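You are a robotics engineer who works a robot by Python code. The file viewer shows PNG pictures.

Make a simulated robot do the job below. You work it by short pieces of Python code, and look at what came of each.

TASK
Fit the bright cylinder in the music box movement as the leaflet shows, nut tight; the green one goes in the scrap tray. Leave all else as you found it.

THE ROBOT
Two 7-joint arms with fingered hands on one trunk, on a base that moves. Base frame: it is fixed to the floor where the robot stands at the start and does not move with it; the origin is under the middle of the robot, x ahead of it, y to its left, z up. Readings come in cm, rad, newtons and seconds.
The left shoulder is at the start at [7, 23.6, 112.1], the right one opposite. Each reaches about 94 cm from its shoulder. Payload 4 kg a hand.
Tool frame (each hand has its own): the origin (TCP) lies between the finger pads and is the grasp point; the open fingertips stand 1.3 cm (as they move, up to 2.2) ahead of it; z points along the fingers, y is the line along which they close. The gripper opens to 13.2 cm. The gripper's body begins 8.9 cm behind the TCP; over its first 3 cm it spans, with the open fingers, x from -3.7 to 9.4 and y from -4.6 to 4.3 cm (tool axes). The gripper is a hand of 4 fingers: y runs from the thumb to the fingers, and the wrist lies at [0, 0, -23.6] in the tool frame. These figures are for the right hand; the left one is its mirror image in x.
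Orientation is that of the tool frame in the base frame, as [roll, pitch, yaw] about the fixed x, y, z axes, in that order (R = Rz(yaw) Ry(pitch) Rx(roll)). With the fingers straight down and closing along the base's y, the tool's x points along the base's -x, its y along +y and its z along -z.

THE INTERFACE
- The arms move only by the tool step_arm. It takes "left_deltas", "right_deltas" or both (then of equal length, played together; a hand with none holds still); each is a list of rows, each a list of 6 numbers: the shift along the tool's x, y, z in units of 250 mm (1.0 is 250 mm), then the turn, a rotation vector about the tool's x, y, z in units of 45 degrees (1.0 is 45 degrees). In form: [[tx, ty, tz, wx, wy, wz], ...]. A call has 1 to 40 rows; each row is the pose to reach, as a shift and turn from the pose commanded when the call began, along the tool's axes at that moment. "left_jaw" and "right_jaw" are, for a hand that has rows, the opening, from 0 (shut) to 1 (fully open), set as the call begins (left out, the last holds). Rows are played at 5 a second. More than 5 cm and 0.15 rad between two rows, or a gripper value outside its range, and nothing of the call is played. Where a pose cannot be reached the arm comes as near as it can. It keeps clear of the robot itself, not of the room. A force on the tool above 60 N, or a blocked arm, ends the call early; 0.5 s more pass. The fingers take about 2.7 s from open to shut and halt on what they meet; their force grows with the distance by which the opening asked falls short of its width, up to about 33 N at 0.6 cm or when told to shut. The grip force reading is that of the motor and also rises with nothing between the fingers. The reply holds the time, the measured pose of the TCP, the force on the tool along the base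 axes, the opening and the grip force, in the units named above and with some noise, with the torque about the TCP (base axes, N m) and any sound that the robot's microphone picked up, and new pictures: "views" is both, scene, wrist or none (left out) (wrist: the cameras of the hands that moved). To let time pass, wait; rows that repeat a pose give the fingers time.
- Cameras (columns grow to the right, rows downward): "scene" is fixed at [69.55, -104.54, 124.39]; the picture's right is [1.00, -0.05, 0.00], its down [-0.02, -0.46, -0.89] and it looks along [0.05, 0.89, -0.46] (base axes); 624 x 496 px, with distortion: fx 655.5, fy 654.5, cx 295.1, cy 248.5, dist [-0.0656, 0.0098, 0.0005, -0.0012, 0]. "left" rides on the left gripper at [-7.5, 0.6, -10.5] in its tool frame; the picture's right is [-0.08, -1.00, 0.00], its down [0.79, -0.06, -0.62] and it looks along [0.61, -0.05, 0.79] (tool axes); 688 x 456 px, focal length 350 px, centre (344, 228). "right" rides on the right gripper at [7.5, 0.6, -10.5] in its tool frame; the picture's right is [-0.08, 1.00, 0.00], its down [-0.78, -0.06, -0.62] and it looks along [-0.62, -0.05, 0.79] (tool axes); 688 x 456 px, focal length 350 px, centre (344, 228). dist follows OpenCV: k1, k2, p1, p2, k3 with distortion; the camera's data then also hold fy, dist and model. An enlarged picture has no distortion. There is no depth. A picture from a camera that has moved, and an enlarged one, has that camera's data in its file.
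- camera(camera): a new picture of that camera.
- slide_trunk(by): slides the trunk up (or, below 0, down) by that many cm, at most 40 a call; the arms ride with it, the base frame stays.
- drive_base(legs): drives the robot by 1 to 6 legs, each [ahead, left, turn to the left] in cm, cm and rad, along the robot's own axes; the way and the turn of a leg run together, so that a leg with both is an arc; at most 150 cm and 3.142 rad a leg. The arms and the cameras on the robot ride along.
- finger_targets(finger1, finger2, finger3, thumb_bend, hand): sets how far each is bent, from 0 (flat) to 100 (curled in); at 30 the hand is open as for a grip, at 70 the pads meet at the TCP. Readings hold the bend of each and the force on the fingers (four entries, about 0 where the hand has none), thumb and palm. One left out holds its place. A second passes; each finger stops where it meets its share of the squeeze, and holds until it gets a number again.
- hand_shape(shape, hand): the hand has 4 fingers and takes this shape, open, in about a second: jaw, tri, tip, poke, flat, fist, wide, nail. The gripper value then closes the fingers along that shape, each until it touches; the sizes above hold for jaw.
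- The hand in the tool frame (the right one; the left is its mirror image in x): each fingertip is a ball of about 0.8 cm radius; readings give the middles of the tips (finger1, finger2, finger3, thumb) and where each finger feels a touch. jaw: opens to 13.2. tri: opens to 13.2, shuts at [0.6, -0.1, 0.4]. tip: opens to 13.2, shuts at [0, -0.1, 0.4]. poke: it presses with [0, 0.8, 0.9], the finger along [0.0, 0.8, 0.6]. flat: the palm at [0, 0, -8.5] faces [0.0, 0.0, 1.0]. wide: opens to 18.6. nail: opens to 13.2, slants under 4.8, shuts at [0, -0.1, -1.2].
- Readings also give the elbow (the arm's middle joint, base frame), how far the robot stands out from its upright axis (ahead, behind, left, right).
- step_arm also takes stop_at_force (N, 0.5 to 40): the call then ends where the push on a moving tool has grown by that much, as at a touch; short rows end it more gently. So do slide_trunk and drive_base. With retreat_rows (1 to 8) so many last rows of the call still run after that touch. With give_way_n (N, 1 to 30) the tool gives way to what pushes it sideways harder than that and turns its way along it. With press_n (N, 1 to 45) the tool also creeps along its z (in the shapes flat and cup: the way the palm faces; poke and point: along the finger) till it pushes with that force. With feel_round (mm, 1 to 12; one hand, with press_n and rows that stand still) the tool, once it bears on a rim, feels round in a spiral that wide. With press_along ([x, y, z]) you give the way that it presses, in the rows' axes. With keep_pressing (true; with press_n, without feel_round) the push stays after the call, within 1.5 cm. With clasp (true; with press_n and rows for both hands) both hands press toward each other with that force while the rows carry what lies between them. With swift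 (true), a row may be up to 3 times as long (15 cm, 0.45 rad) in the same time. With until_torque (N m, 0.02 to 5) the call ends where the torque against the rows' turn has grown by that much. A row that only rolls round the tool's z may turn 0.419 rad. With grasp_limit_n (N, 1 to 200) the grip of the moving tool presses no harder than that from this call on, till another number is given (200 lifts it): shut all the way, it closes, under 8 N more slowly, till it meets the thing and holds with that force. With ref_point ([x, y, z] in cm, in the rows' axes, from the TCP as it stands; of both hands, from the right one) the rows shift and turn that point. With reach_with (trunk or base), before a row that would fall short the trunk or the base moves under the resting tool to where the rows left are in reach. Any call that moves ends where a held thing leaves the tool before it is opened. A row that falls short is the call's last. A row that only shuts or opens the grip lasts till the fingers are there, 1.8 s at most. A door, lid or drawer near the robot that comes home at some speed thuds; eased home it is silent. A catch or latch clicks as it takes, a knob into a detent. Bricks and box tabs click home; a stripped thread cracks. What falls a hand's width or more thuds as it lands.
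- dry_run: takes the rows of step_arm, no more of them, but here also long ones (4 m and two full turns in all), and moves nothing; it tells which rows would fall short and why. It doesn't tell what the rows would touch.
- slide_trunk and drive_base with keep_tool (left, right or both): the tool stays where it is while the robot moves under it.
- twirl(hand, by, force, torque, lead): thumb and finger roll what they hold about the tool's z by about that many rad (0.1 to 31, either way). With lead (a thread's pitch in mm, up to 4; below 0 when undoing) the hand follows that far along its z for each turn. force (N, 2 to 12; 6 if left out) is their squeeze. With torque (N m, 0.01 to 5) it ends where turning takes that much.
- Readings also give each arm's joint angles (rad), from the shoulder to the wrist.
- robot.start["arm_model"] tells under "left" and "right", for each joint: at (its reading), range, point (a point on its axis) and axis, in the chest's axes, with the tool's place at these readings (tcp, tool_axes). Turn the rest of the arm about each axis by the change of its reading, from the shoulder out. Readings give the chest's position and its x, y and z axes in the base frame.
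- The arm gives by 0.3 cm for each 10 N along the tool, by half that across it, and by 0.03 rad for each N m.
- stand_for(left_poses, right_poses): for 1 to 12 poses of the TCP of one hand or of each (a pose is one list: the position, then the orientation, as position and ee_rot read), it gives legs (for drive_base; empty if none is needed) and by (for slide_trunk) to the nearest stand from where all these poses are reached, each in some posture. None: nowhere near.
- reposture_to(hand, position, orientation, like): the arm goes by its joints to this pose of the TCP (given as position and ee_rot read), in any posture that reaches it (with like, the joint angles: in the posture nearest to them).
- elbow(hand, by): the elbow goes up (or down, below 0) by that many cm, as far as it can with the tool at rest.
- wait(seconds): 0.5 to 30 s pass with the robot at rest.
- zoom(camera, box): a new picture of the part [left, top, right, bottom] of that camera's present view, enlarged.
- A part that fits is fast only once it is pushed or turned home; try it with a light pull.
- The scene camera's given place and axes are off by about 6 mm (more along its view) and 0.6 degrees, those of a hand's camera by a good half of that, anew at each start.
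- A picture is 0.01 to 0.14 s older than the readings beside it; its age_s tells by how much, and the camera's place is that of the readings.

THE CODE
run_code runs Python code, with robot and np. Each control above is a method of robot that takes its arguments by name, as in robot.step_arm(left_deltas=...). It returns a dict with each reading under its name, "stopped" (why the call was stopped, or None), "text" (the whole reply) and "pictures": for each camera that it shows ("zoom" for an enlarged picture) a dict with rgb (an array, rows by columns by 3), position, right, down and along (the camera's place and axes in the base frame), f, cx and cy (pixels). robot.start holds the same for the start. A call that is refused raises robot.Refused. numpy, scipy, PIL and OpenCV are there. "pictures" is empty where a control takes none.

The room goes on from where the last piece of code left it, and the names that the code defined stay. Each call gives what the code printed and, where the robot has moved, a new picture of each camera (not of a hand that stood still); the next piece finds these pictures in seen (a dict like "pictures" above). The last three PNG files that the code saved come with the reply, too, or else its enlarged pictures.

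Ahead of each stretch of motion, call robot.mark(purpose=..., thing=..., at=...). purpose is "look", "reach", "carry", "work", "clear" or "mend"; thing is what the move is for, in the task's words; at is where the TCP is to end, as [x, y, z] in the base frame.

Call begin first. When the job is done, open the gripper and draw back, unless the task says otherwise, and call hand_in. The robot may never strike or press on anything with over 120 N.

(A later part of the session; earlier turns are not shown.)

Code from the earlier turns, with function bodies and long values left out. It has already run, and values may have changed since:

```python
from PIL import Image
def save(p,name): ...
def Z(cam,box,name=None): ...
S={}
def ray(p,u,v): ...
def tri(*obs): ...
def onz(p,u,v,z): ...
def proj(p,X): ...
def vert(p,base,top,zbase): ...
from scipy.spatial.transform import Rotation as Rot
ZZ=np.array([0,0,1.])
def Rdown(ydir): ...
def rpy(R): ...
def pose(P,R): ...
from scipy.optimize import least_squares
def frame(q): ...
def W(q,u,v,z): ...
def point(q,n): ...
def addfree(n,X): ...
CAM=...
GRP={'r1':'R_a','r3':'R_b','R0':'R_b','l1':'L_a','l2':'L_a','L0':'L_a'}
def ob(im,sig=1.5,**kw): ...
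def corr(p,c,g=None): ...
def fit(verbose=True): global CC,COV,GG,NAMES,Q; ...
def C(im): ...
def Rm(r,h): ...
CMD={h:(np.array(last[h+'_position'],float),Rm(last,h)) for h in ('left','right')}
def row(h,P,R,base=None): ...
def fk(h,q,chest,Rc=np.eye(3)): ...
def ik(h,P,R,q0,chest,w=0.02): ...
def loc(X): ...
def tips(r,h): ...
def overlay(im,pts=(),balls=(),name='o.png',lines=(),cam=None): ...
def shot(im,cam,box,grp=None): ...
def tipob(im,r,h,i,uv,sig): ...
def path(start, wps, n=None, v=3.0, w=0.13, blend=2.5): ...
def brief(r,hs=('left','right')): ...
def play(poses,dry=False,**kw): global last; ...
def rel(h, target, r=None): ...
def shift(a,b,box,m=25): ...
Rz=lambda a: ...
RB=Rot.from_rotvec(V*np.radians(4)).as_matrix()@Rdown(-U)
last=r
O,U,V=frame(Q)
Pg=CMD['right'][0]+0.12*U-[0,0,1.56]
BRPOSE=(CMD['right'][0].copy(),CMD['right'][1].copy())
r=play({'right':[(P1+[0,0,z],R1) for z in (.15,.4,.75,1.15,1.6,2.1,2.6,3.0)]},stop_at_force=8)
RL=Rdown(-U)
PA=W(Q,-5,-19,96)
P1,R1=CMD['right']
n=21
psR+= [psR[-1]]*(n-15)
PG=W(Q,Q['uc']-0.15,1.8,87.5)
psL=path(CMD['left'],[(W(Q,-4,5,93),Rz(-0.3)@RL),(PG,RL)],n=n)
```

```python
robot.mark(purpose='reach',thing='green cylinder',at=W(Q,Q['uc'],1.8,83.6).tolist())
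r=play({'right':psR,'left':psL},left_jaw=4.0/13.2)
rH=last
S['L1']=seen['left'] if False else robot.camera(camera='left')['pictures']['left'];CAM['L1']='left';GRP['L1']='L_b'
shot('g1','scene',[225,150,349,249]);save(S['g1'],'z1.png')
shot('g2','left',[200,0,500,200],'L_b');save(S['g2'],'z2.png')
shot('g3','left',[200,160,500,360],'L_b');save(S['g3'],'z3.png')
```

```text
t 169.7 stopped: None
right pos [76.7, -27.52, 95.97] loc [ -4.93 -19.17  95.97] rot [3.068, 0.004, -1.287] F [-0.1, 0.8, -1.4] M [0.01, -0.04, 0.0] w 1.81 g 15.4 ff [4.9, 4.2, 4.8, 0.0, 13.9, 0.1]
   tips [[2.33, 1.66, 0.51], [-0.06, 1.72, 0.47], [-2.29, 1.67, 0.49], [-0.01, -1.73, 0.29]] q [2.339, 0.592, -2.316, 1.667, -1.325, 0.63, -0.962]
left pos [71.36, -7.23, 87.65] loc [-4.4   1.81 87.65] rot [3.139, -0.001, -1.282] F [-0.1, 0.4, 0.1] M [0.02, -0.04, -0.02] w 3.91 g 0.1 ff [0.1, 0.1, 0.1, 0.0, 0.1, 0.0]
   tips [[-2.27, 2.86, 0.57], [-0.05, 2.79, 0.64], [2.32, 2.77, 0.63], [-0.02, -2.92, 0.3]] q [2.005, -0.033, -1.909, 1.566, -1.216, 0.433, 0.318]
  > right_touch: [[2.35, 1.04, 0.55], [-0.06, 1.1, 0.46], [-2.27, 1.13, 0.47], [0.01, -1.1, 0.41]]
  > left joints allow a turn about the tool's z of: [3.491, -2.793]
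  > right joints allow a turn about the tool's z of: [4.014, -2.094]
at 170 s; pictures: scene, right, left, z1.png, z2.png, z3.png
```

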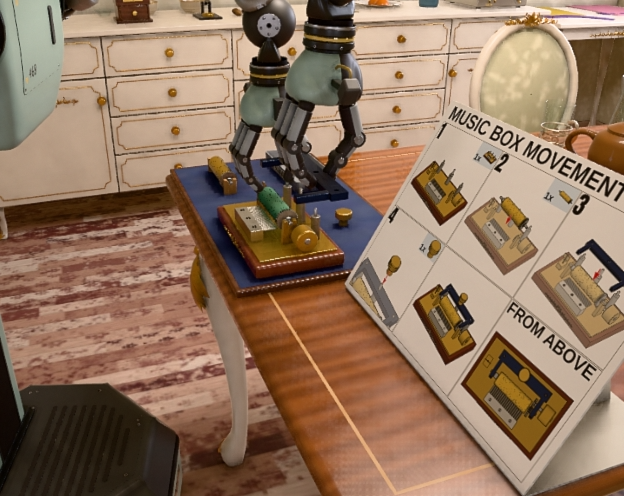

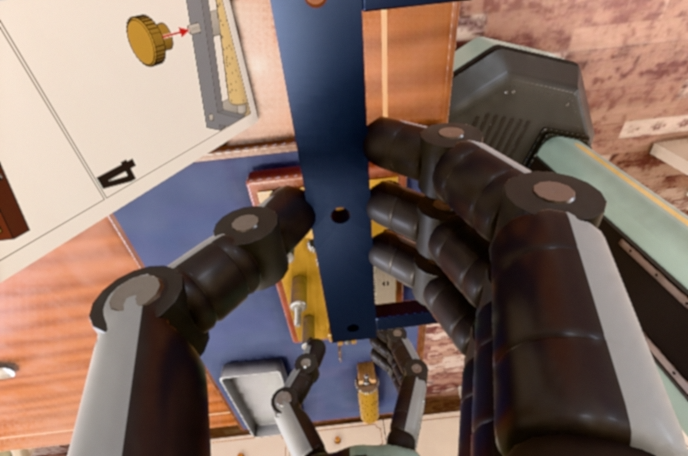

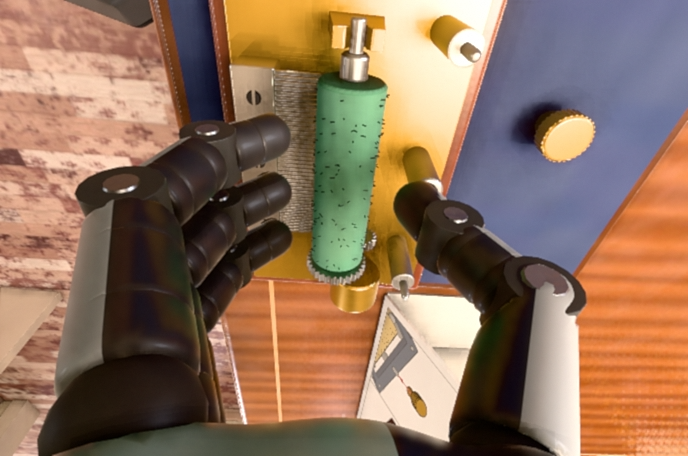

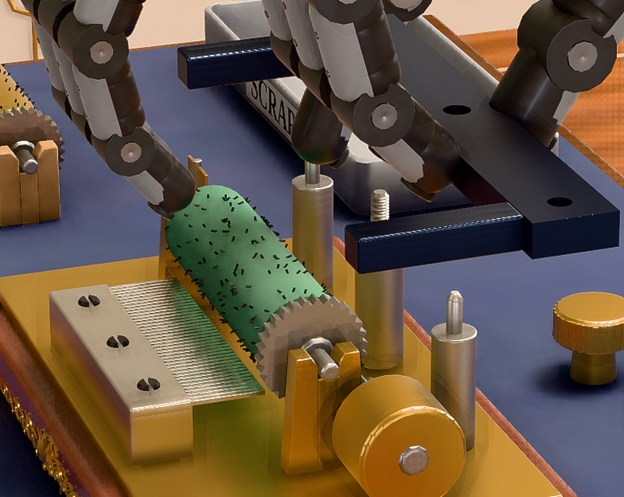

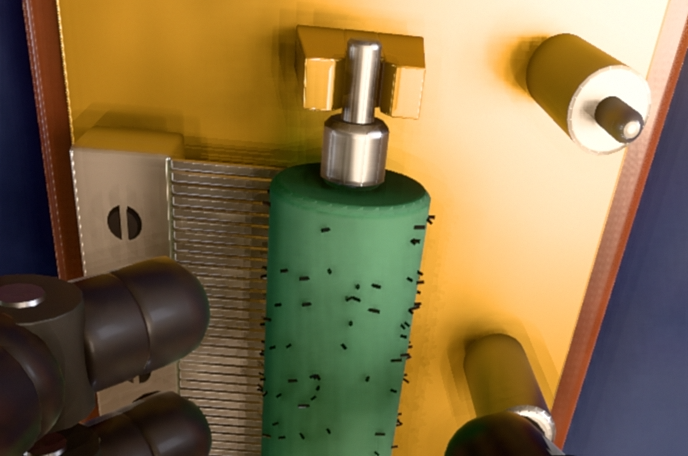

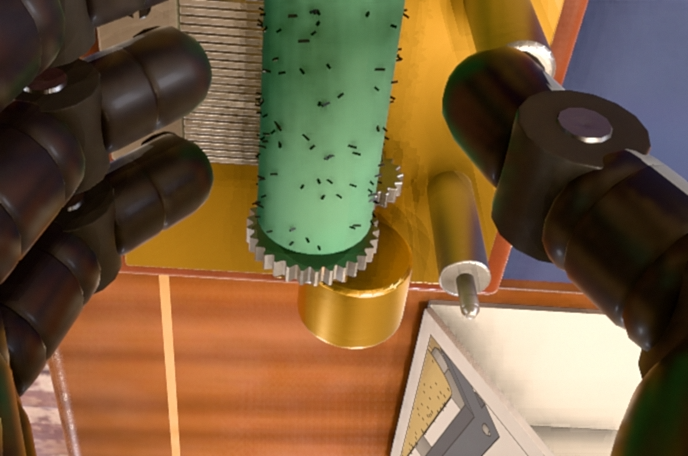

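```python
ob('g2',2,dL=(632,129),s3=(124,222),cFL=(72,149),cBL=(168,157))
ob('g3',2,dR=(471,312))
ob('L1',1,nutm=(567,140))
ob('g1',2,dR=(454,291),stud=(380,192),axR=(329,371))
fit();O,U,V=frame(Q)
def cylaxis(c,pairs,rad,z):
    # u of the axis from pairs of outline points, at height z
    out=[]
    for a,b in pairs:
        o,d1=ray(c,*a);o,d2=ray(c,*b);d=(d1+d2)/2;X=o+d*(z-o[2])/d[2]
        out.append(loc(X))
    return out
c=C('g2');print('body',cylaxis(c,[((268,240),(427,240)),((262,440),(396,440))],1.5,Q['zc']))
print('axle end',loc(onz(c,365,44,Q['zc'])),'collar',loc(onz(c,357,124,Q['zc'])),loc(onz(c,353,178,Q['zc'])))
print('bearing top',[loc(onz(c,*uv,83.64)) for uv in [(305,58),(335,60),(333,110),(303,108),(395,66),(424,67),(420,119),(391,117)]])
c=C('g3');print('body',cylaxis(c,[((260,100),(391,100)),((258,200),(375,200))],1.5,Q['zc']))
T=tips(rH,'left');print([loc(t) for t in T])
for i,uv in ((1,(212,75)),(2,(213,180)),(3,(443,100))): print(i,loc(onz(c,*uv,T[i][2]-.1)))
print(0,loc(onz(C('g2'),209,305,T[0][2]-.1)))
```

```text
cost 57.9 ox=76.06(0.03) oy=-7.68(0.04) th=16.35(0.15) zb=79.66(0.14) uf=-10.31(0.05) ub=1.85(0.04) vr=-11.04(0.06) vl=10.95(0.05) us=-8.81(0.03) vs=-0.04(0.03) ds=3.40(0.02) zs=81.71(0.13) vd=6.56(0.03) zd=84.82(0.12) wb=1.10(0.01) lb=7.57(0.03) zt=84.40(0.13) tb=0.85(0.05) zn=86.92(0.13) uc=-4.24(0.04) zc=83.13(0.14) var=-7.22(0.14) val=7.14(0.06) ufl=-3.22(0.03) vfl=9.39(0.04) zfl=83.68(0.13) uba=-2.77(0.06) vba=-10.57(0.09) zba=81.47(0.15) ucf=-9.77(0.04) ucb=-7.86(0.03) vcr=-4.80(0.04) vcl=4.70(0.03) zcb=81.64(0.13) m1_x=66.43(0.09) m1_y=-24.32(0.15) m1_z=77.20(0.18) yR_x=64.12(0.08) yR_y=10.97(0.09) yR_z=79.55(0.16) m2_x=51.71(0.19) m2_y=25.87(0.25) m2_z=77.09(0.24) dtip=0.08(0.11) dtipy=0.05(0.05) zst=85.62(0.13) nutm_x=83.67(0.07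) nutm_y=-3.65(0.07) nutm_z=79.61(0.15)
scene [-0.    0.14 -0.39] [0.29 0.33 0.1 ]
right [ 0.18 -0.02  0.75] [ 0.21 -0.2   0.09]
left [ 0.04  0.4  -0.44] [ 0.09 -0.03 -0.26]
bad [('l1', 'bBL', [5.3, 3.3]), ('R5', 'bBL', [-1.7, 1.2]), ('R5', 'yR', [0.8, -2.6])]
body [array([-4.22,  3.87, 83.13]), array([-4.21, -0.69, 83.13])]
axle end [-4.24  7.16 83.13] collar [-4.25  5.92 83.13] [-4.23  5.01 83.13]
bearing top [array([-5.22,  6.94, 83.64]), array([-4.73,  6.95, 83.64]), array([-4.7 ,  6.21, 83.64]), array([-5.21,  6.2 , 83.64]), array([-3.74,  6.95, 83.64]), array([-3.26,  6.97, 83.64]), array([-3.21,  6.19, 83.64]), array([-3.7 ,  6.18, 83.64])]
body [array([-4.23, -1.38, 83.13]), array([-4.22, -4.5 , 83.13])]
[array([-7.25,  4.01, 87.09]), array([-7.17,  1.79, 87.02]), array([-7.14, -0.58, 87.03]), array([-1.46,  1.78, 87.34])]
1 [-6.39  1.54 86.92]
2 [-6.39 -0.82 86.93]
3 [-2.41  1.58 87.24]
0 [-6.4   4.01 86.99]
at 170 s; pictures: none, as the robot has not moved
```

```python
Pg=rel('left',W(Q,Q['uc']-0.05,1.85,83.55))
r=play({'left':path(CMD['left'],[(Pg,RL)],n=8)},stop_at_force=3)
if not r['stopped']:
    r=play({'left':[(Pg,RL)]},left_jaw=0,grasp_limit_n=14)
shot('g4','scene',[225,150,349,249]);save(S['g4'],'z1.png')
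shot('g5','left',[230,0,480,166],'L_c');save(S['g5'],'z2.png')
shot('g6','left',[230,220,450,366],'L_c');save(S['g6'],'z3.png')
```

```text
t 172.0 stopped: None
left pos [71.37, -7.18, 83.54] loc [-4.36  1.79 83.54] rot [3.139, 0.001, -1.283] F [0.2, 0.6, 0.3] M [0.03, 0.0, 0.01] w 3.91 g 0.0 ff [0.0, 0.1, 0.0, 0.1, 0.0, 0.1]
   tips [[-2.27, 2.86, 0.57], [-0.05, 2.79, 0.64], [2.32, 2.77, 0.63], [-0.02, -2.92, 0.3]] q [1.95, -0.042, -1.965, 1.573, -1.155, 0.375, 0.333]
  > right_touch: [[2.28, 1.09, 0.45], [0.0, 1.08, 0.45], [-2.31, 1.11, 0.44], [-0.05, -1.14, 0.41]]
  > left joints allow a turn about the tool's z of: [3.316, -2.793]
t 173.1 stopped: None
left pos [71.4, -7.18, 83.55] loc [-4.33  1.79 83.55] rot [3.139, -0.001, -1.282] F [1.2, 0.3, -0.5] M [0.01, 0.01, 0.02] w 2.62 g 13.6 ff [3.3, 3.2, 3.3, 0.0, 9.8, 0.0]
   tips [[-2.29, 2.04, 0.56], [-0.02, 2.05, 0.62], [2.3, 2.11, 0.57], [0.0, -2.36, 0.3]] q [1.95, -0.042, -1.965, 1.573, -1.155, 0.375, 0.333]
  > left_mean force: [-0.28, 0.12, 0.3]
  > left_touch: [[-2.35, 1.48, 0.49], [0.1, 1.42, 0.56], [2.31, 1.39, 0.56], [-0.03, -1.7, 0.36]]
  > right_mean force: [0.02, -0.22, -1.37]
  > right_touch: [[2.31, 1.16, 0.59], [0.0, 1.08, 0.57], [-2.29, 1.05, 0.51], [0.02, -1.08, 0.4]]
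  > left joints allow a turn about the tool's z of: [3.316, -2.793]
at 173 s; pictures: scene, left, z1.png, z2.png, z3.png
```

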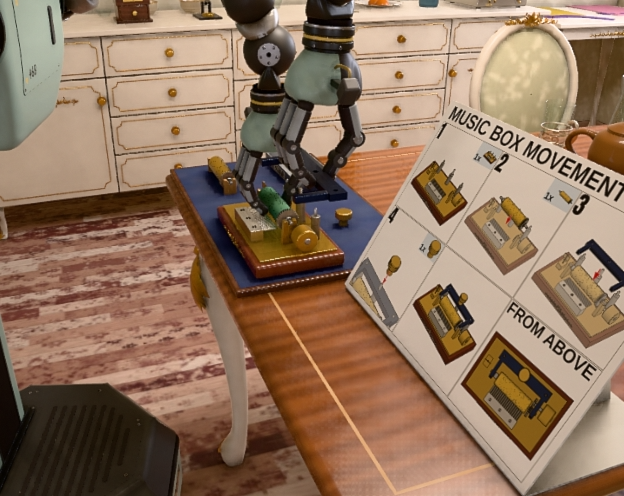

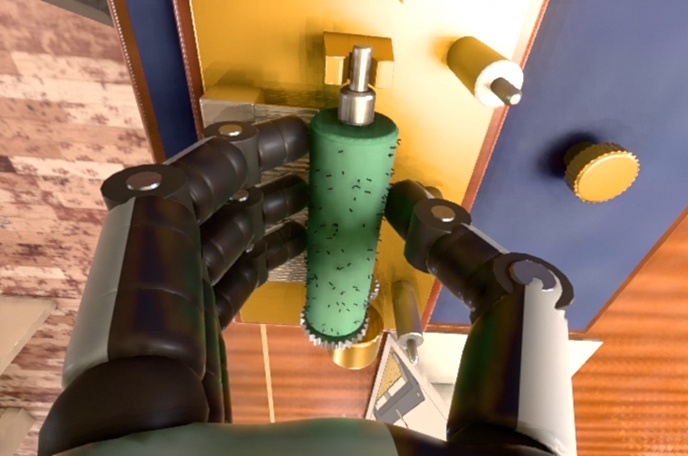

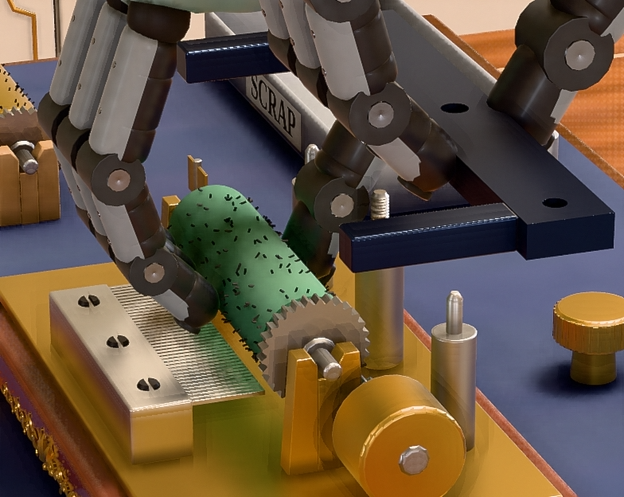

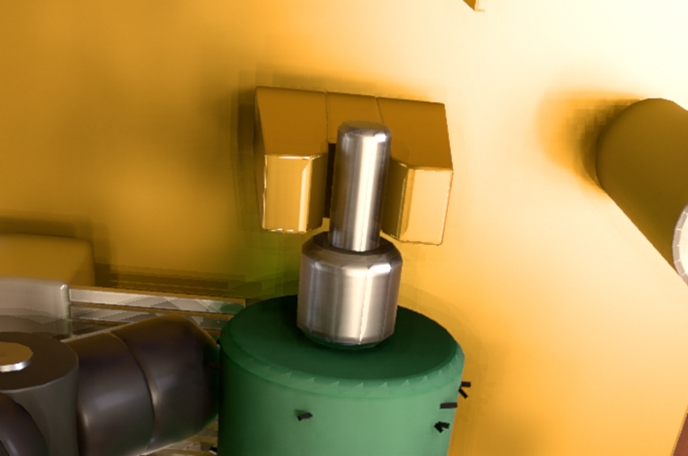

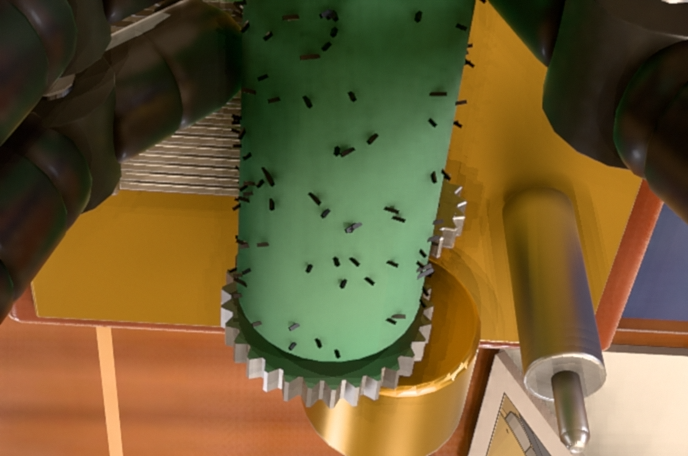

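```python
rGr=last;GPOSE=(CMD['left'][0].copy(),CMD['left'][1].copy());S['Lg0']=seen['left'];CAM['Lg0']='left';GRP['Lg0']='L_c'
c=C('r5');TC=[loc(onz(c,*uv,79.3)) for uv in [(40,124),(236,112),(288,382),(136,388)]];print('tray',TC)
tc=np.mean(TC,0);print(tc)
PT=W(Q,tc[0]-0.12,tc[1]+1.8,80.9)
robot.mark(purpose='carry',thing='green cylinder',at=(PT-[0,0,1.2]).tolist())
P1=GPOSE[0]
r=play({'left':[(P1+[0,0,z],RL) for z in (.15,.45,.85,1.35,1.85,2.35)]},stop_at_force=7)
shot('g7','left',[230,0,480,166],'L_d');shot('g8','left',[230,220,450,366],'L_d')
Image.fromarray(np.hstack([S['g7']['rgb'],S['g8']['rgb']]).astype(np.uint8)).save('z1.png')
if not r['stopped']:
    ps=path(CMD['left'],[(P1+[0,0,6.5],RL),(PT+[0,0,8],RL),(PT,RL)],v=3.0,blend=3.0)
    print(len(ps),[loc(p[0]) for p in ps[:8]]);play({'left':ps},dry=True)
```

```text
tray [array([13.93, 17.88, 79.3 ]), array([ 5.54, 17.83, 79.3 ]), array([ 5.55, 37.34, 79.3 ]), array([13.99, 37.3 , 79.3 ])]
[ 9.75 27.59 79.3 ]
t 174.7 stopped: None
left pos [71.22, -6.96, 85.98] loc [-4.44  2.05 85.98] rot [3.139, 0.001, -1.282] F [-0.2, -0.4, -1.4] M [0.06, 0.02, 0.01] w 2.76 g 13.8 ff [4.4, 4.5, 4.4, 0.0, 13.4, 0.0]
   tips [[-2.3, 2.01, 0.51], [0.02, 2.02, 0.52], [2.31, 1.96, 0.49], [0.0, -2.36, 0.3]] q [1.986, -0.033, -1.937, 1.578, -1.185, 0.41, 0.33]
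  > left_touch: [[-2.35, 1.35, 0.5], [-0.01, 1.43, 0.59], [2.36, 1.52, 0.45], [0.0, -1.74, 0.38]]
  > right_touch: [[2.33, 1.12, 0.62], [-0.01, 1.07, 0.54], [-2.3, 1.13, 0.43], [0.03, -1.01, 0.4]]
  > left joints allow a turn about the tool's z of: [3.491, -2.793]
22 [array([-4.25,  1.84, 86.01]), array([-4.25,  1.84, 86.75]), array([-4.24,  1.87, 87.91]), array([-3.95,  2.43, 88.82]), array([-3.46,  3.41, 89.59]), array([-2.58,  5.15, 89.78]), array([-1.48,  7.33, 89.7 ]), array([-0.3 ,  9.68, 89.62])]
every row is in reach
left fingertips at the last pose, as now bent (base frame): [[74.3, 24.9, 80.6], [74.9, 22.7, 80.6], [75.6, 20.5, 80.6], [79.1, 23.9, 80.8]]
at 175 s; pictures: scene, left, z1.png
```

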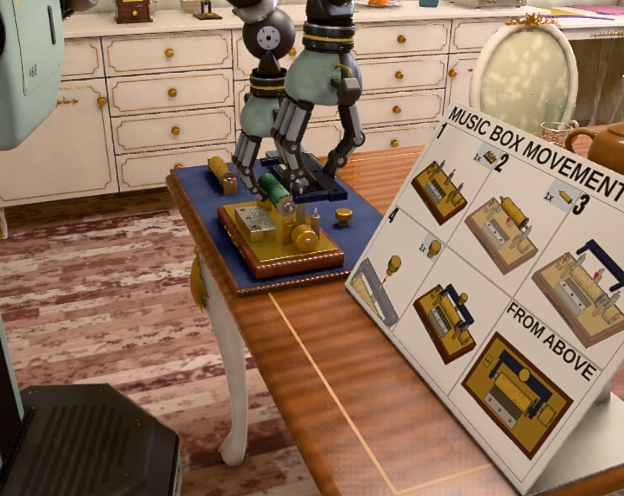

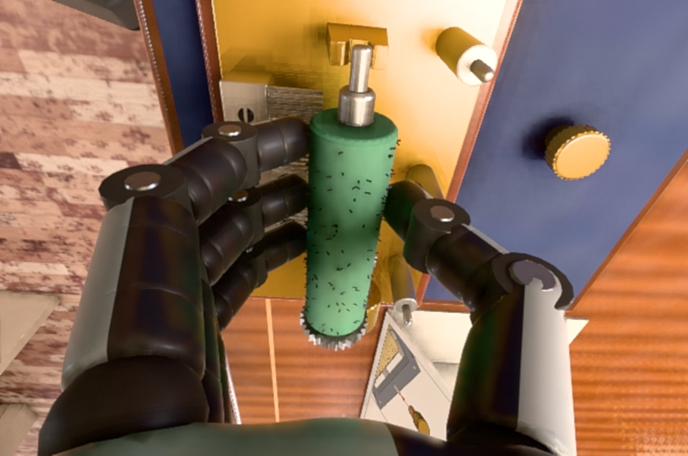

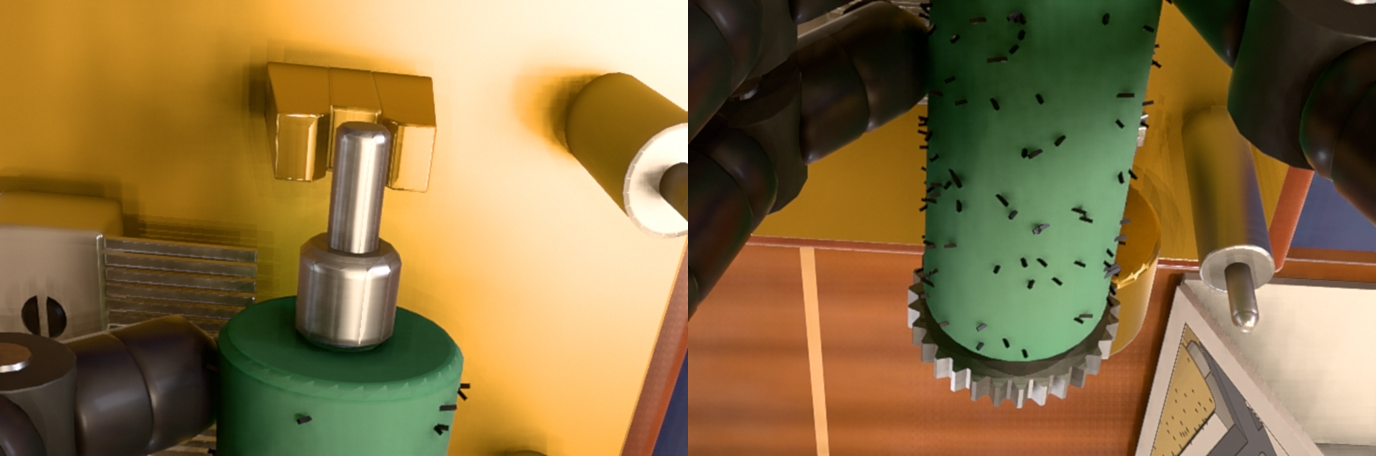

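```python
r=play({'left':ps})
shot('tr0','left',None,'L_e');save(S['tr0'],'z1.png')
shot('tr1','scene',[240,130,364,229]);save(S['tr1'],'z2.png')
```

```text
t 180.1 stopped: None
left pos [76.93, 23.29, 81.02] loc [ 9.55 29.47 81.02] rot [-3.138, 0.003, -1.283] F [-0.9, 0.8, -0.7] M [0.0, 0.01, -0.01] w 2.73 g 14.4 ff [4.5, 4.5, 4.4, 0.0, 13.1, 0.0]
   tips [[-2.3, 2.01, 0.51], [0.02, 2.02, 0.52], [2.31, 1.96, 0.49], [0.0, -2.36, 0.3]] q [1.991, 0.632, -2.192, 1.77, -1.152, 0.251, -0.201]
  > left_touch: [[-2.34, 1.4, 0.47], [0.03, 1.43, 0.49], [2.33, 1.42, 0.48], [0.0, -1.73, 0.42]]
  > right_touch: [[2.34, 1.17, 0.44], [-0.07, 1.11, 0.51], [-2.33, 1.14, 0.45], [0.04, -1.07, 0.42]]
  > left joints allow a turn about the tool's z of: [2.793, -3.316]
at 180 s; pictures: scene, left, z1.png, z2.png
```

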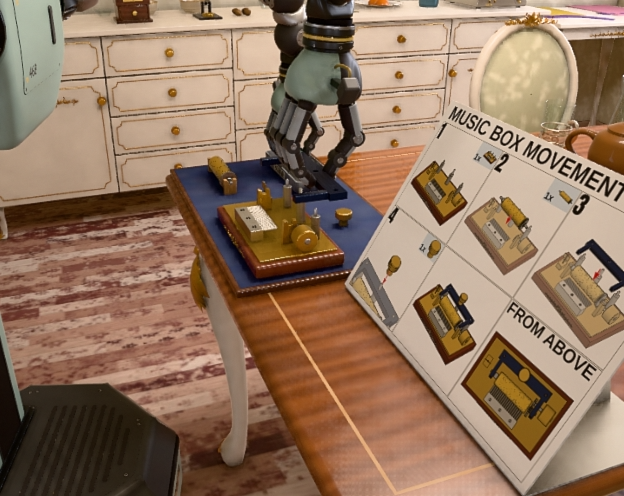

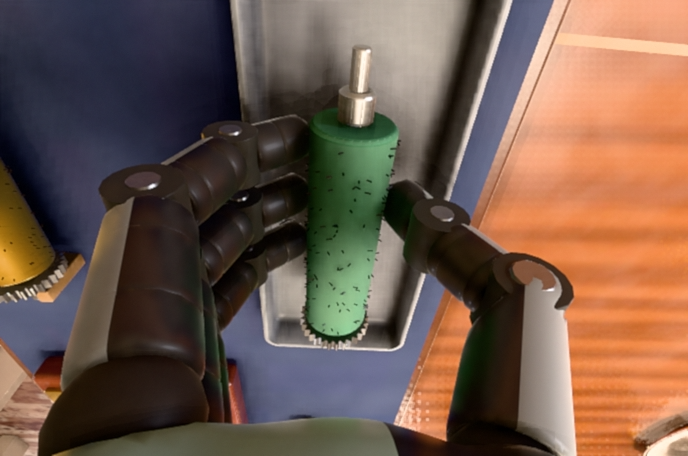

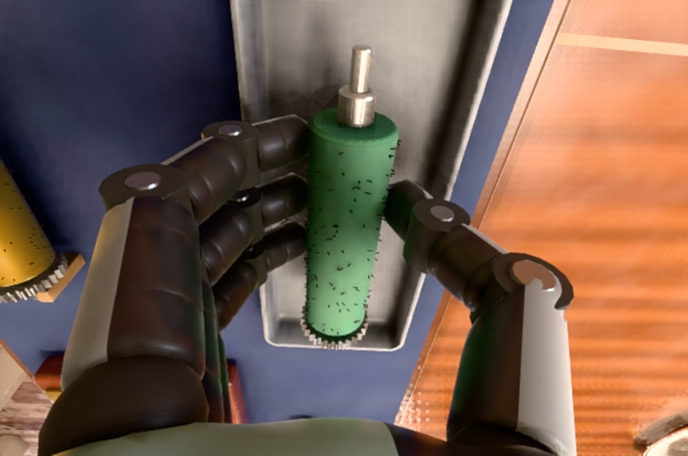

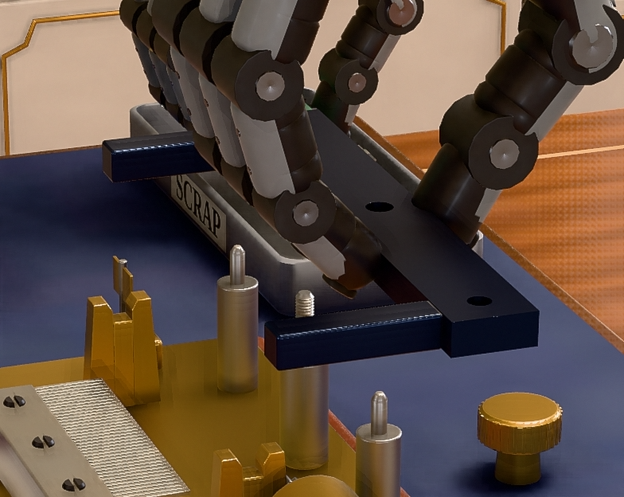

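```python
c=C('tr0');print('tray rim',[loc(onz(c,*uv,79.3)) for uv in [(268,344),(401,349),(233,0),(512,0)]])
P1=CMD['left'][0]
r=play({'left':[(P1-[0,0,z],RL) for z in (.25,.5,.7,.85,1.0,1.15,1.3,1.45,1.6,1.75,1.9)]},stop_at_force=3)
shot('tr2','left',None);save(S['tr2'],'z1.png')
```

```text
tray rim [array([ 5.76, 17.67, 79.3 ]), array([14.09, 17.8 , 79.3 ]), array([ 5.62, 35.66, 79.3 ]), array([14.13, 36.35, 79.3 ])]
t 182.7 stopped: stopped in row 10 (left hand): the force on the tool changed by as much as was asked; the commanded pose now lies on the row's line, as far along as the tool got
left pos [76.85, 23.41, 79.57] loc [ 9.51 29.6  79.57] rot [-3.14, 0.002, -1.283] F [0.6, -0.2, 0.1] M [-0.06, 0.05, 0.02] w 2.72 g 14.2 ff [4.8, 5.1, 5.5, 0.1, 14.1, 0.0]
   tips [[-2.3, 2.01, 0.51], [0.02, 2.02, 0.52], [2.31, 1.96, 0.49], [0.0, -2.36, 0.3]] q [1.962, 0.63, -2.197, 1.759, -1.134, 0.23, -0.204]
  > left_touch: [[-2.34, 1.54, 0.38], [-0.06, 1.61, 0.41], [2.3, 1.66, 0.39], [-0.06, -1.77, 0.36]]
  > right_touch: [[2.31, 1.18, 0.52], [0.0, 1.14, 0.47], [-2.31, 1.13, 0.5], [0.13, -1.14, 0.46]]
  > left joints allow a turn about the tool's z of: [2.793, -3.316]
  > stopped in row 10 (left hand): the force on the tool changed by as much as was asked; the commanded pose now lies on the row's line, as far along as the tool got
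at 183 s; pictures: scene, left, z1.png
```

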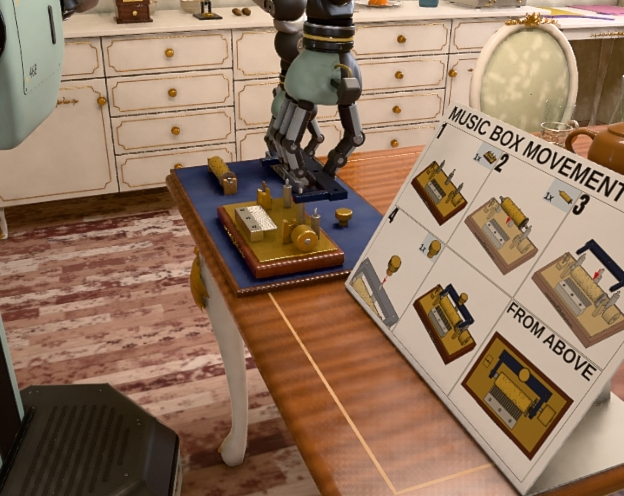

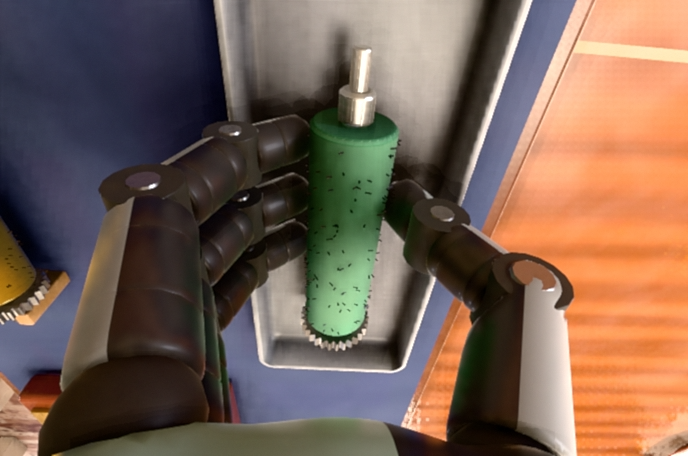

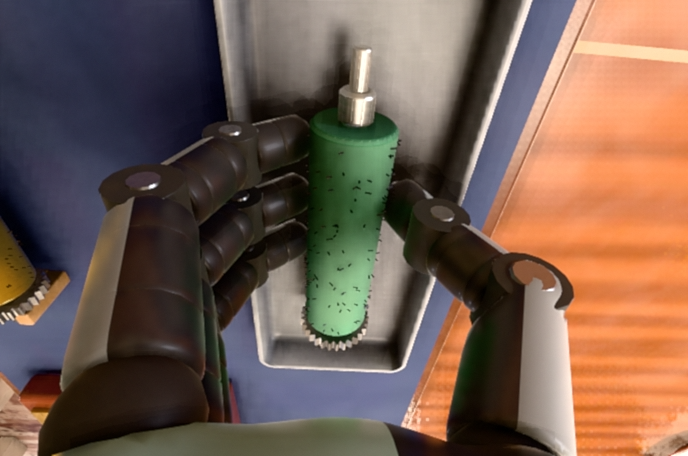

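```python
yR=point(Q,'yR');yL=onz(C('l2'),42,309,yR[2]);print(loc(yR),loc(yL),np.linalg.norm(yL-yR))
c=C('l2');print(cylaxis(c,[((200,216),(222,339)),((470,162),(490,289))],1.5,yR[2]))
P1=CMD['left'][0]
robot.mark(purpose='clear',thing='green cylinder',at=(P1+[0,0,4]).tolist())
r=play({'left':[(P1+0.15*U,RL)]*2},left_jaw=3.5/13.2)
ax=(yL-yR)/np.linalg.norm(yL-yR);print('axis angle',np.degrees(np.arctan2(-ax[0],ax[1])))
PY=yR+ax*(7.2+1.85)-0.1*U+[0,0,0.42]
print(loc(PY))
shot('tr3','left',None);save(S['tr3'],'z1.png')
```

```text
[-6.2  21.25 79.55] [-6.17 35.85 79.55] 14.60300132589022
[array([-6.21, 31.39, 79.55]), array([-6.19, 24.58, 79.55])]
t 183.5 stopped: None
left pos [76.97, 23.34, 79.65] loc [ 9.61 29.5  79.65] rot [-3.138, 0.002, -1.283] F [0.7, 0.1, 0.3] M [-0.03, 0.03, -0.01] w 3.03 g 0.0 ff [0.5, 0.6, 0.6, 0.1, 0.5, 0.0]
   tips [[-2.31, 2.23, 0.59], [0.03, 2.18, 0.49], [2.3, 2.19, 0.48], [-0.02, -2.63, 0.44]] q [1.96, 0.628, -2.196, 1.756, -1.133, 0.23, -0.206]
  > left_touch: [[-2.33, 3.0, 0.15], [0.09, 3.14, 0.24], [2.23, 3.14, 0.16], [0.03, -1.78, 0.37]]
  > right_touch: [[2.3, 1.04, 0.51], [-0.02, 1.11, 0.52], [-2.31, 1.1, 0.58], [-0.04, -1.08, 0.45]]
  > left joints allow a turn about the tool's z of: [2.793, -3.316]
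axis angle 16.217936509698163
[-6.28 30.3  79.97]
at 183 s; pictures: scene, left, z1.png
```

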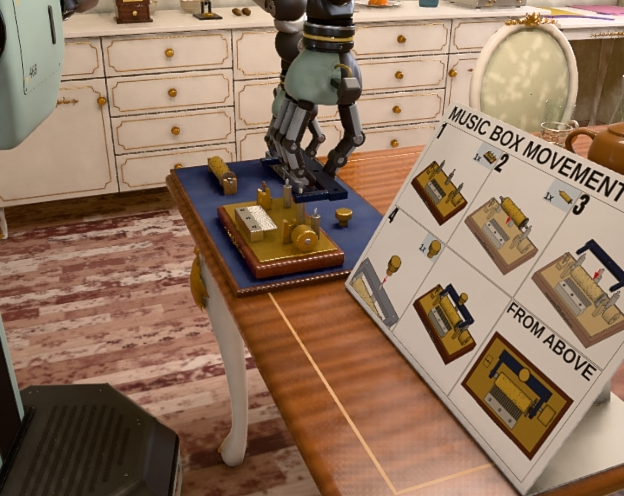

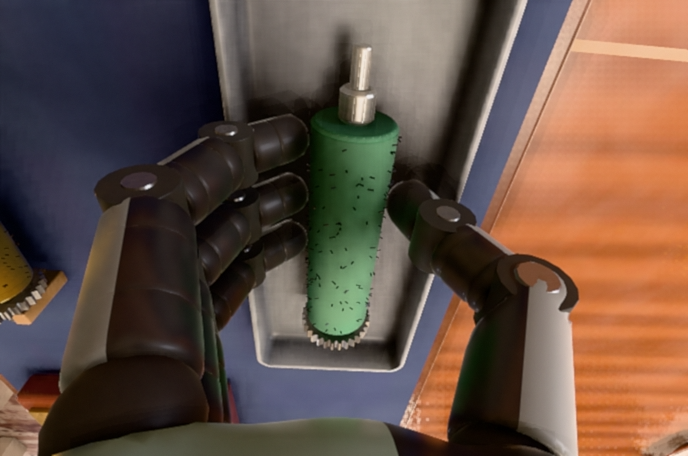

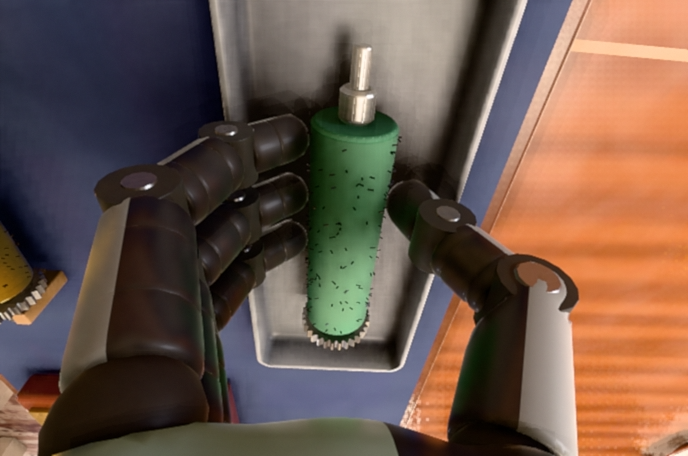

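```python
P1=CMD['left'][0]
r=play({'left':[(P1+[0,0,z],RL) for z in (.25,.8,1.6)]})
robot.mark(purpose='reach',thing='bright cylinder',at=PY.tolist())
ps=path(CMD['left'],[(P1+[0,0,6],RL),(PY+[0,0,5.8],RL),(PY+[0,0,2.6],RL)],v=3.0,blend=2.5)
r=play({'left':ps},left_jaw=4.0/13.2)
shot('y0','left',None,'L_f')
shot('y1','left',[230,0,480,166],'L_f');save(S['y1'],'z1.png')
shot('y2','left',[230,190,450,336],'L_f');save(S['y2'],'z2.png')
shot('y3','scene',[185,120,289,203]);save(S['y3'],'z3.png')
```

```text
t 184.5 stopped: None
left pos [77.0, 23.41, 81.16] loc [ 9.66 29.56 81.16] rot [-3.136, 0.002, -1.283] F [0.0, 0.6, -0.1] M [-0.03, 0.02, -0.02] w 3.42 g 0.0 ff [0.1, 0.1, 0.1, 0.0, 0.1, 0.2]
   tips [[-2.26, 2.57, 0.53], [0.02, 2.44, 0.51], [2.24, 2.51, 0.49], [-0.07, -2.69, 0.35]] q [1.988, 0.635, -2.185, 1.763, -1.159, 0.251, -0.208]
  > right_touch: [[2.26, 1.13, 0.44], [-0.07, 1.09, 0.5], [-2.26, 1.07, 0.51], [0.0, -1.07, 0.41]]
  > left joints allow a turn about the tool's z of: [2.793, -3.316]
t 187.2 stopped: None
left pos [61.44, 19.49, 82.43] loc [-6.38 30.18 82.43] rot [3.138, -0.004, -1.294] F [-0.3, -0.7, 0.2] M [0.03, -0.05, 0.02] w 3.99 g 0.0 ff [0.0, 0.0, 0.0, 0.0, 0.1, 0.1]
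   tips [[-2.39, 2.82, 0.49], [-0.02, 2.8, 0.56], [2.29, 2.79, 0.48], [-0.01, -3.01, 0.41]] q [2.059, 0.759, -2.091, 2.347, -1.204, 0.131, 0.227]
  > right_touch: [[2.3, 1.07, 0.46], [-0.04, 1.03, 0.51], [-2.27, 1.16, 0.38], [0.0, -1.07, 0.44]]
  > left joints allow a turn about the tool's z of: [3.142, -2.793]
at 187 s; pictures: scene, left, z1.png, z2.png, z3.png
```

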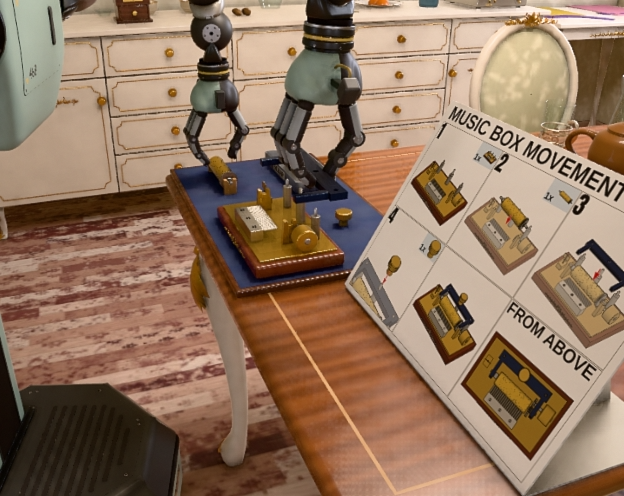

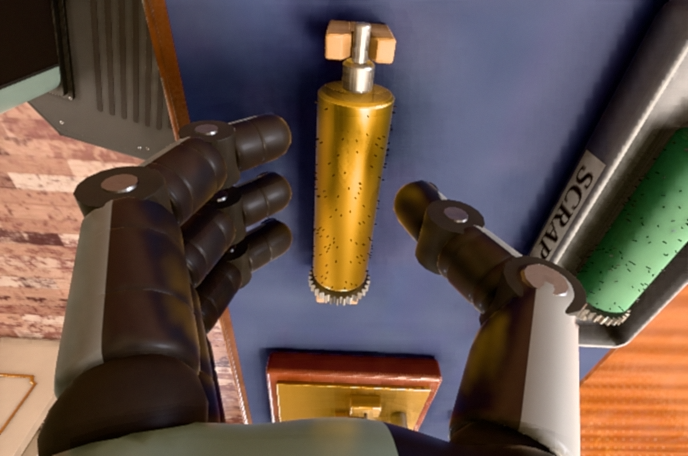

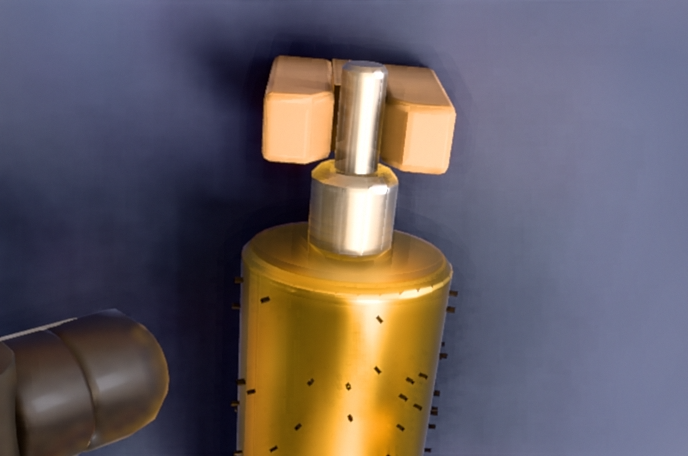

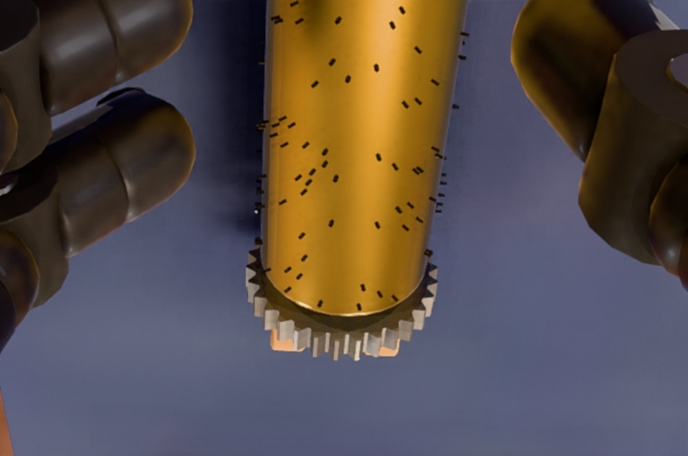

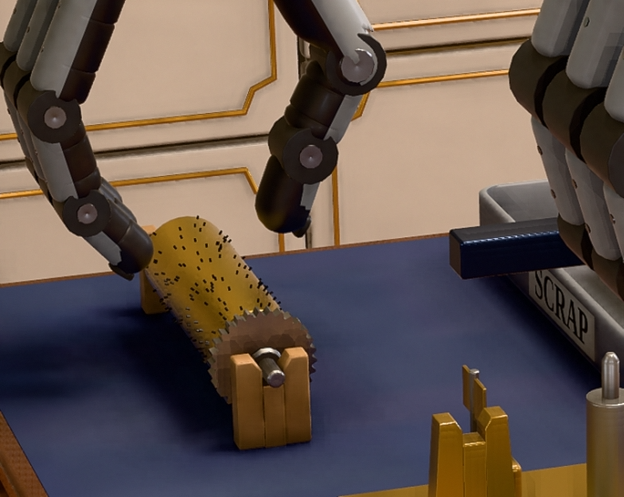

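```python
def fitcyl(sil,ends,X0,a0,rad=1.5,free=(),prior=None):
    # X0: middle of the cylinder; ends: (cam,uv,s,r) outline points on circles at s along the axis
    def un(x):
        a=a0+x[3]*U+x[4]*ZZ;return X0+x[:3],a/np.linalg.norm(a)
    def f(x):
        X,a=un(x);e=[]
        for c,uv in sil:
            o,d=ray(c,*uv);n=np.cross(a,d);e.append((abs((X-o)@n)/np.linalg.norm(n)-rad)/.02)
        for c,uv,s,rr,sg in ends:
            e1=np.cross(a,ZZ);e1/=np.linalg.norm(e1);e2=np.cross(e1,a)
            e.append((proj(c,X+s*a+sg*rr*e2)[1]-uv[1])/1.5)
        e+=list(x[3:]/.01)
        if prior is not None: e+=list(np.atleast_1d(prior(X,a)))
        return np.array(e)
    s=least_squares(f,np.zeros(5));X,a=un(s.x);return X,a,s.fun
def intool(r,h,X,a):
    R=Rm(r,h);return R.T@(X-np.array(r[h+'_position'])),R.T@a
def camtool(im):
    # camera of a left picture, with the mount correction only
    return corr(S[im],CC[CAM[im]])
a,b=camtool('g5'),camtool('g6')
Xg,ag,e=fitcyl([(a,(218,385)),(a,(464,365)),(a,(452,450)),(b,(243,20)),(b,(238,290)),(b,(474,10)),(b,(428,290))],[(a,(364,122),7.15,.25,-1),(a,(340,387),4.9,1.5,1),(b,(330,362),-4.7,1.5,1)],W(Q,Q['uc'],0,Q['zc']),V)
print(loc(Xg),ag@np.c_[U,V,ZZ],e,intool(rGr,'left',Xg,ag))
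a,b=camtool('y1'),camtool('y2')
Xy,ay,e=fitcyl([(a,(242,275)),(a,(238,440)),(a,(453,285)),(a,(430,450)),(b,(267,10)),(b,(262,240)),(b,(467,10)),(b,(430,250))],[(a,(364,62),7.15,.25,-1),(a,(345,297),4.9,1.5,1),(b,(345,316),-4.7,1.5,1)],(yR+yL)/2,V)
print(loc(Xy),ay@np.c_[U,V,ZZ],e,intool(last,'left',Xy,ay))
print(loc(S['g5']['position']),loc(rGr['left_position']),loc(S['y1']['position']),loc(last['left_position']))
```

```text
[-4.14  0.17 83.41] [-0.01  1.   -0.01] [-0.8  -0.83  1.19 -0.65 -0.12 -2.43  0.46  0.51 -0.41 -0.42 -0.64 -0.56] (array([ 1.61, -0.18,  0.15]), array([-1.,  0.,  0.]))
[-6.28 28.74 79.77] [-0.    1.    0.01] [-1.11 -1.27 -1.66  1.42 -0.78 -1.46 -3.07 -1.37  2.31 -2.18 -0.97 -0.13  1.47] (array([ 1.43, -0.12,  2.67]), array([-1.  ,  0.01, -0.02]))
[-4.86  9.41 94.02] [-4.33  1.79 83.55] [-7.02 37.79 92.85] [-6.38 30.18 82.43]
at 187 s; pictures: none, as the robot has not moved
```

```python
tg,_=intool(rGr,'left',Xg,ag);ty,_=intool(last,'left',Xy,ay)
Py=CMD['left'][0]+Rm(last,'left')@(ty-tg);RY=Rz(0.008)@RL
r=play({'left':path(CMD['left'],[(Py,RY)],n=6)},stop_at_force=3)
if not r['stopped']:
    r=play({'left':[(Py,RY)]},left_jaw=0,grasp_limit_n=14)
rY=last
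shot('y4','left',[230,0,480,166],'L_g');shot('y5','left',[230,220,450,366],'L_g')
def side(ims,name): Image.fromarray(np.hstack([S[i]['rgb'] for i in ims]).astype(np.uint8)).save(name)
side(['g5','y4'],'z1.png');side(['g6','y5'],'z2.png')
```

```text
t 188.9 stopped: None
left pos [61.33, 19.53, 80.08] loc [-6.47 30.25 80.08] rot [3.139, -0.004, -1.285] F [0.1, 0.5, -0.1] M [-0.03, -0.01, 0.02] w 3.99 g 0.0 ff [0.0, 0.0, 0.0, 0.0, 0.1, 0.0]
   tips [[-2.39, 2.82, 0.49], [-0.02, 2.8, 0.56], [2.29, 2.79, 0.48], [-0.01, -3.01, 0.41]] q [2.0, 0.742, -2.131, 2.328, -1.168, 0.054, 0.222]
  > right_touch: [[2.28, 1.13, 0.49], [0.06, 1.15, 0.54], [-2.24, 1.11, 0.51], [0.01, -1.1, 0.35]]
  > left joints allow a turn about the tool's z of: [3.142, -2.793]
t 190.3 stopped: None
left pos [61.33, 19.54, 80.05] loc [-6.47 30.26 80.05] rot [3.137, -0.004, -1.285] F [-0.8, -0.5, -0.2] M [-0.01, 0.01, -0.03] w 2.93 g 14.2 ff [3.8, 3.9, 3.9, 0.0, 10.5, 0.0]
   tips [[-2.29, 1.94, 0.51], [0.05, 1.92, 0.49], [2.3, 1.97, 0.5], [0.02, -2.64, 0.24]] q [1.998, 0.744, -2.131, 2.328, -1.168, 0.054, 0.222]
  > left_mean force: [-0.42, -0.29, 0.21]
  > left_touch: [[-2.3, 1.32, 0.58], [0.08, 1.31, 0.52], [2.32, 1.29, 0.6], [0.0, -1.83, 0.45]]
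  > right_mean force: [0.08, 0.12, -1.82]
  > right_touch: [[2.33, 1.08, 0.54], [0.03, 1.17, 0.48], [-2.31, 1.19, 0.57], [-0.01, -1.1, 0.35]]
  > left joints allow a turn about the tool's z of: [3.142, -2.793]
at 190 s; pictures: scene, left, z1.png, z2.png
```

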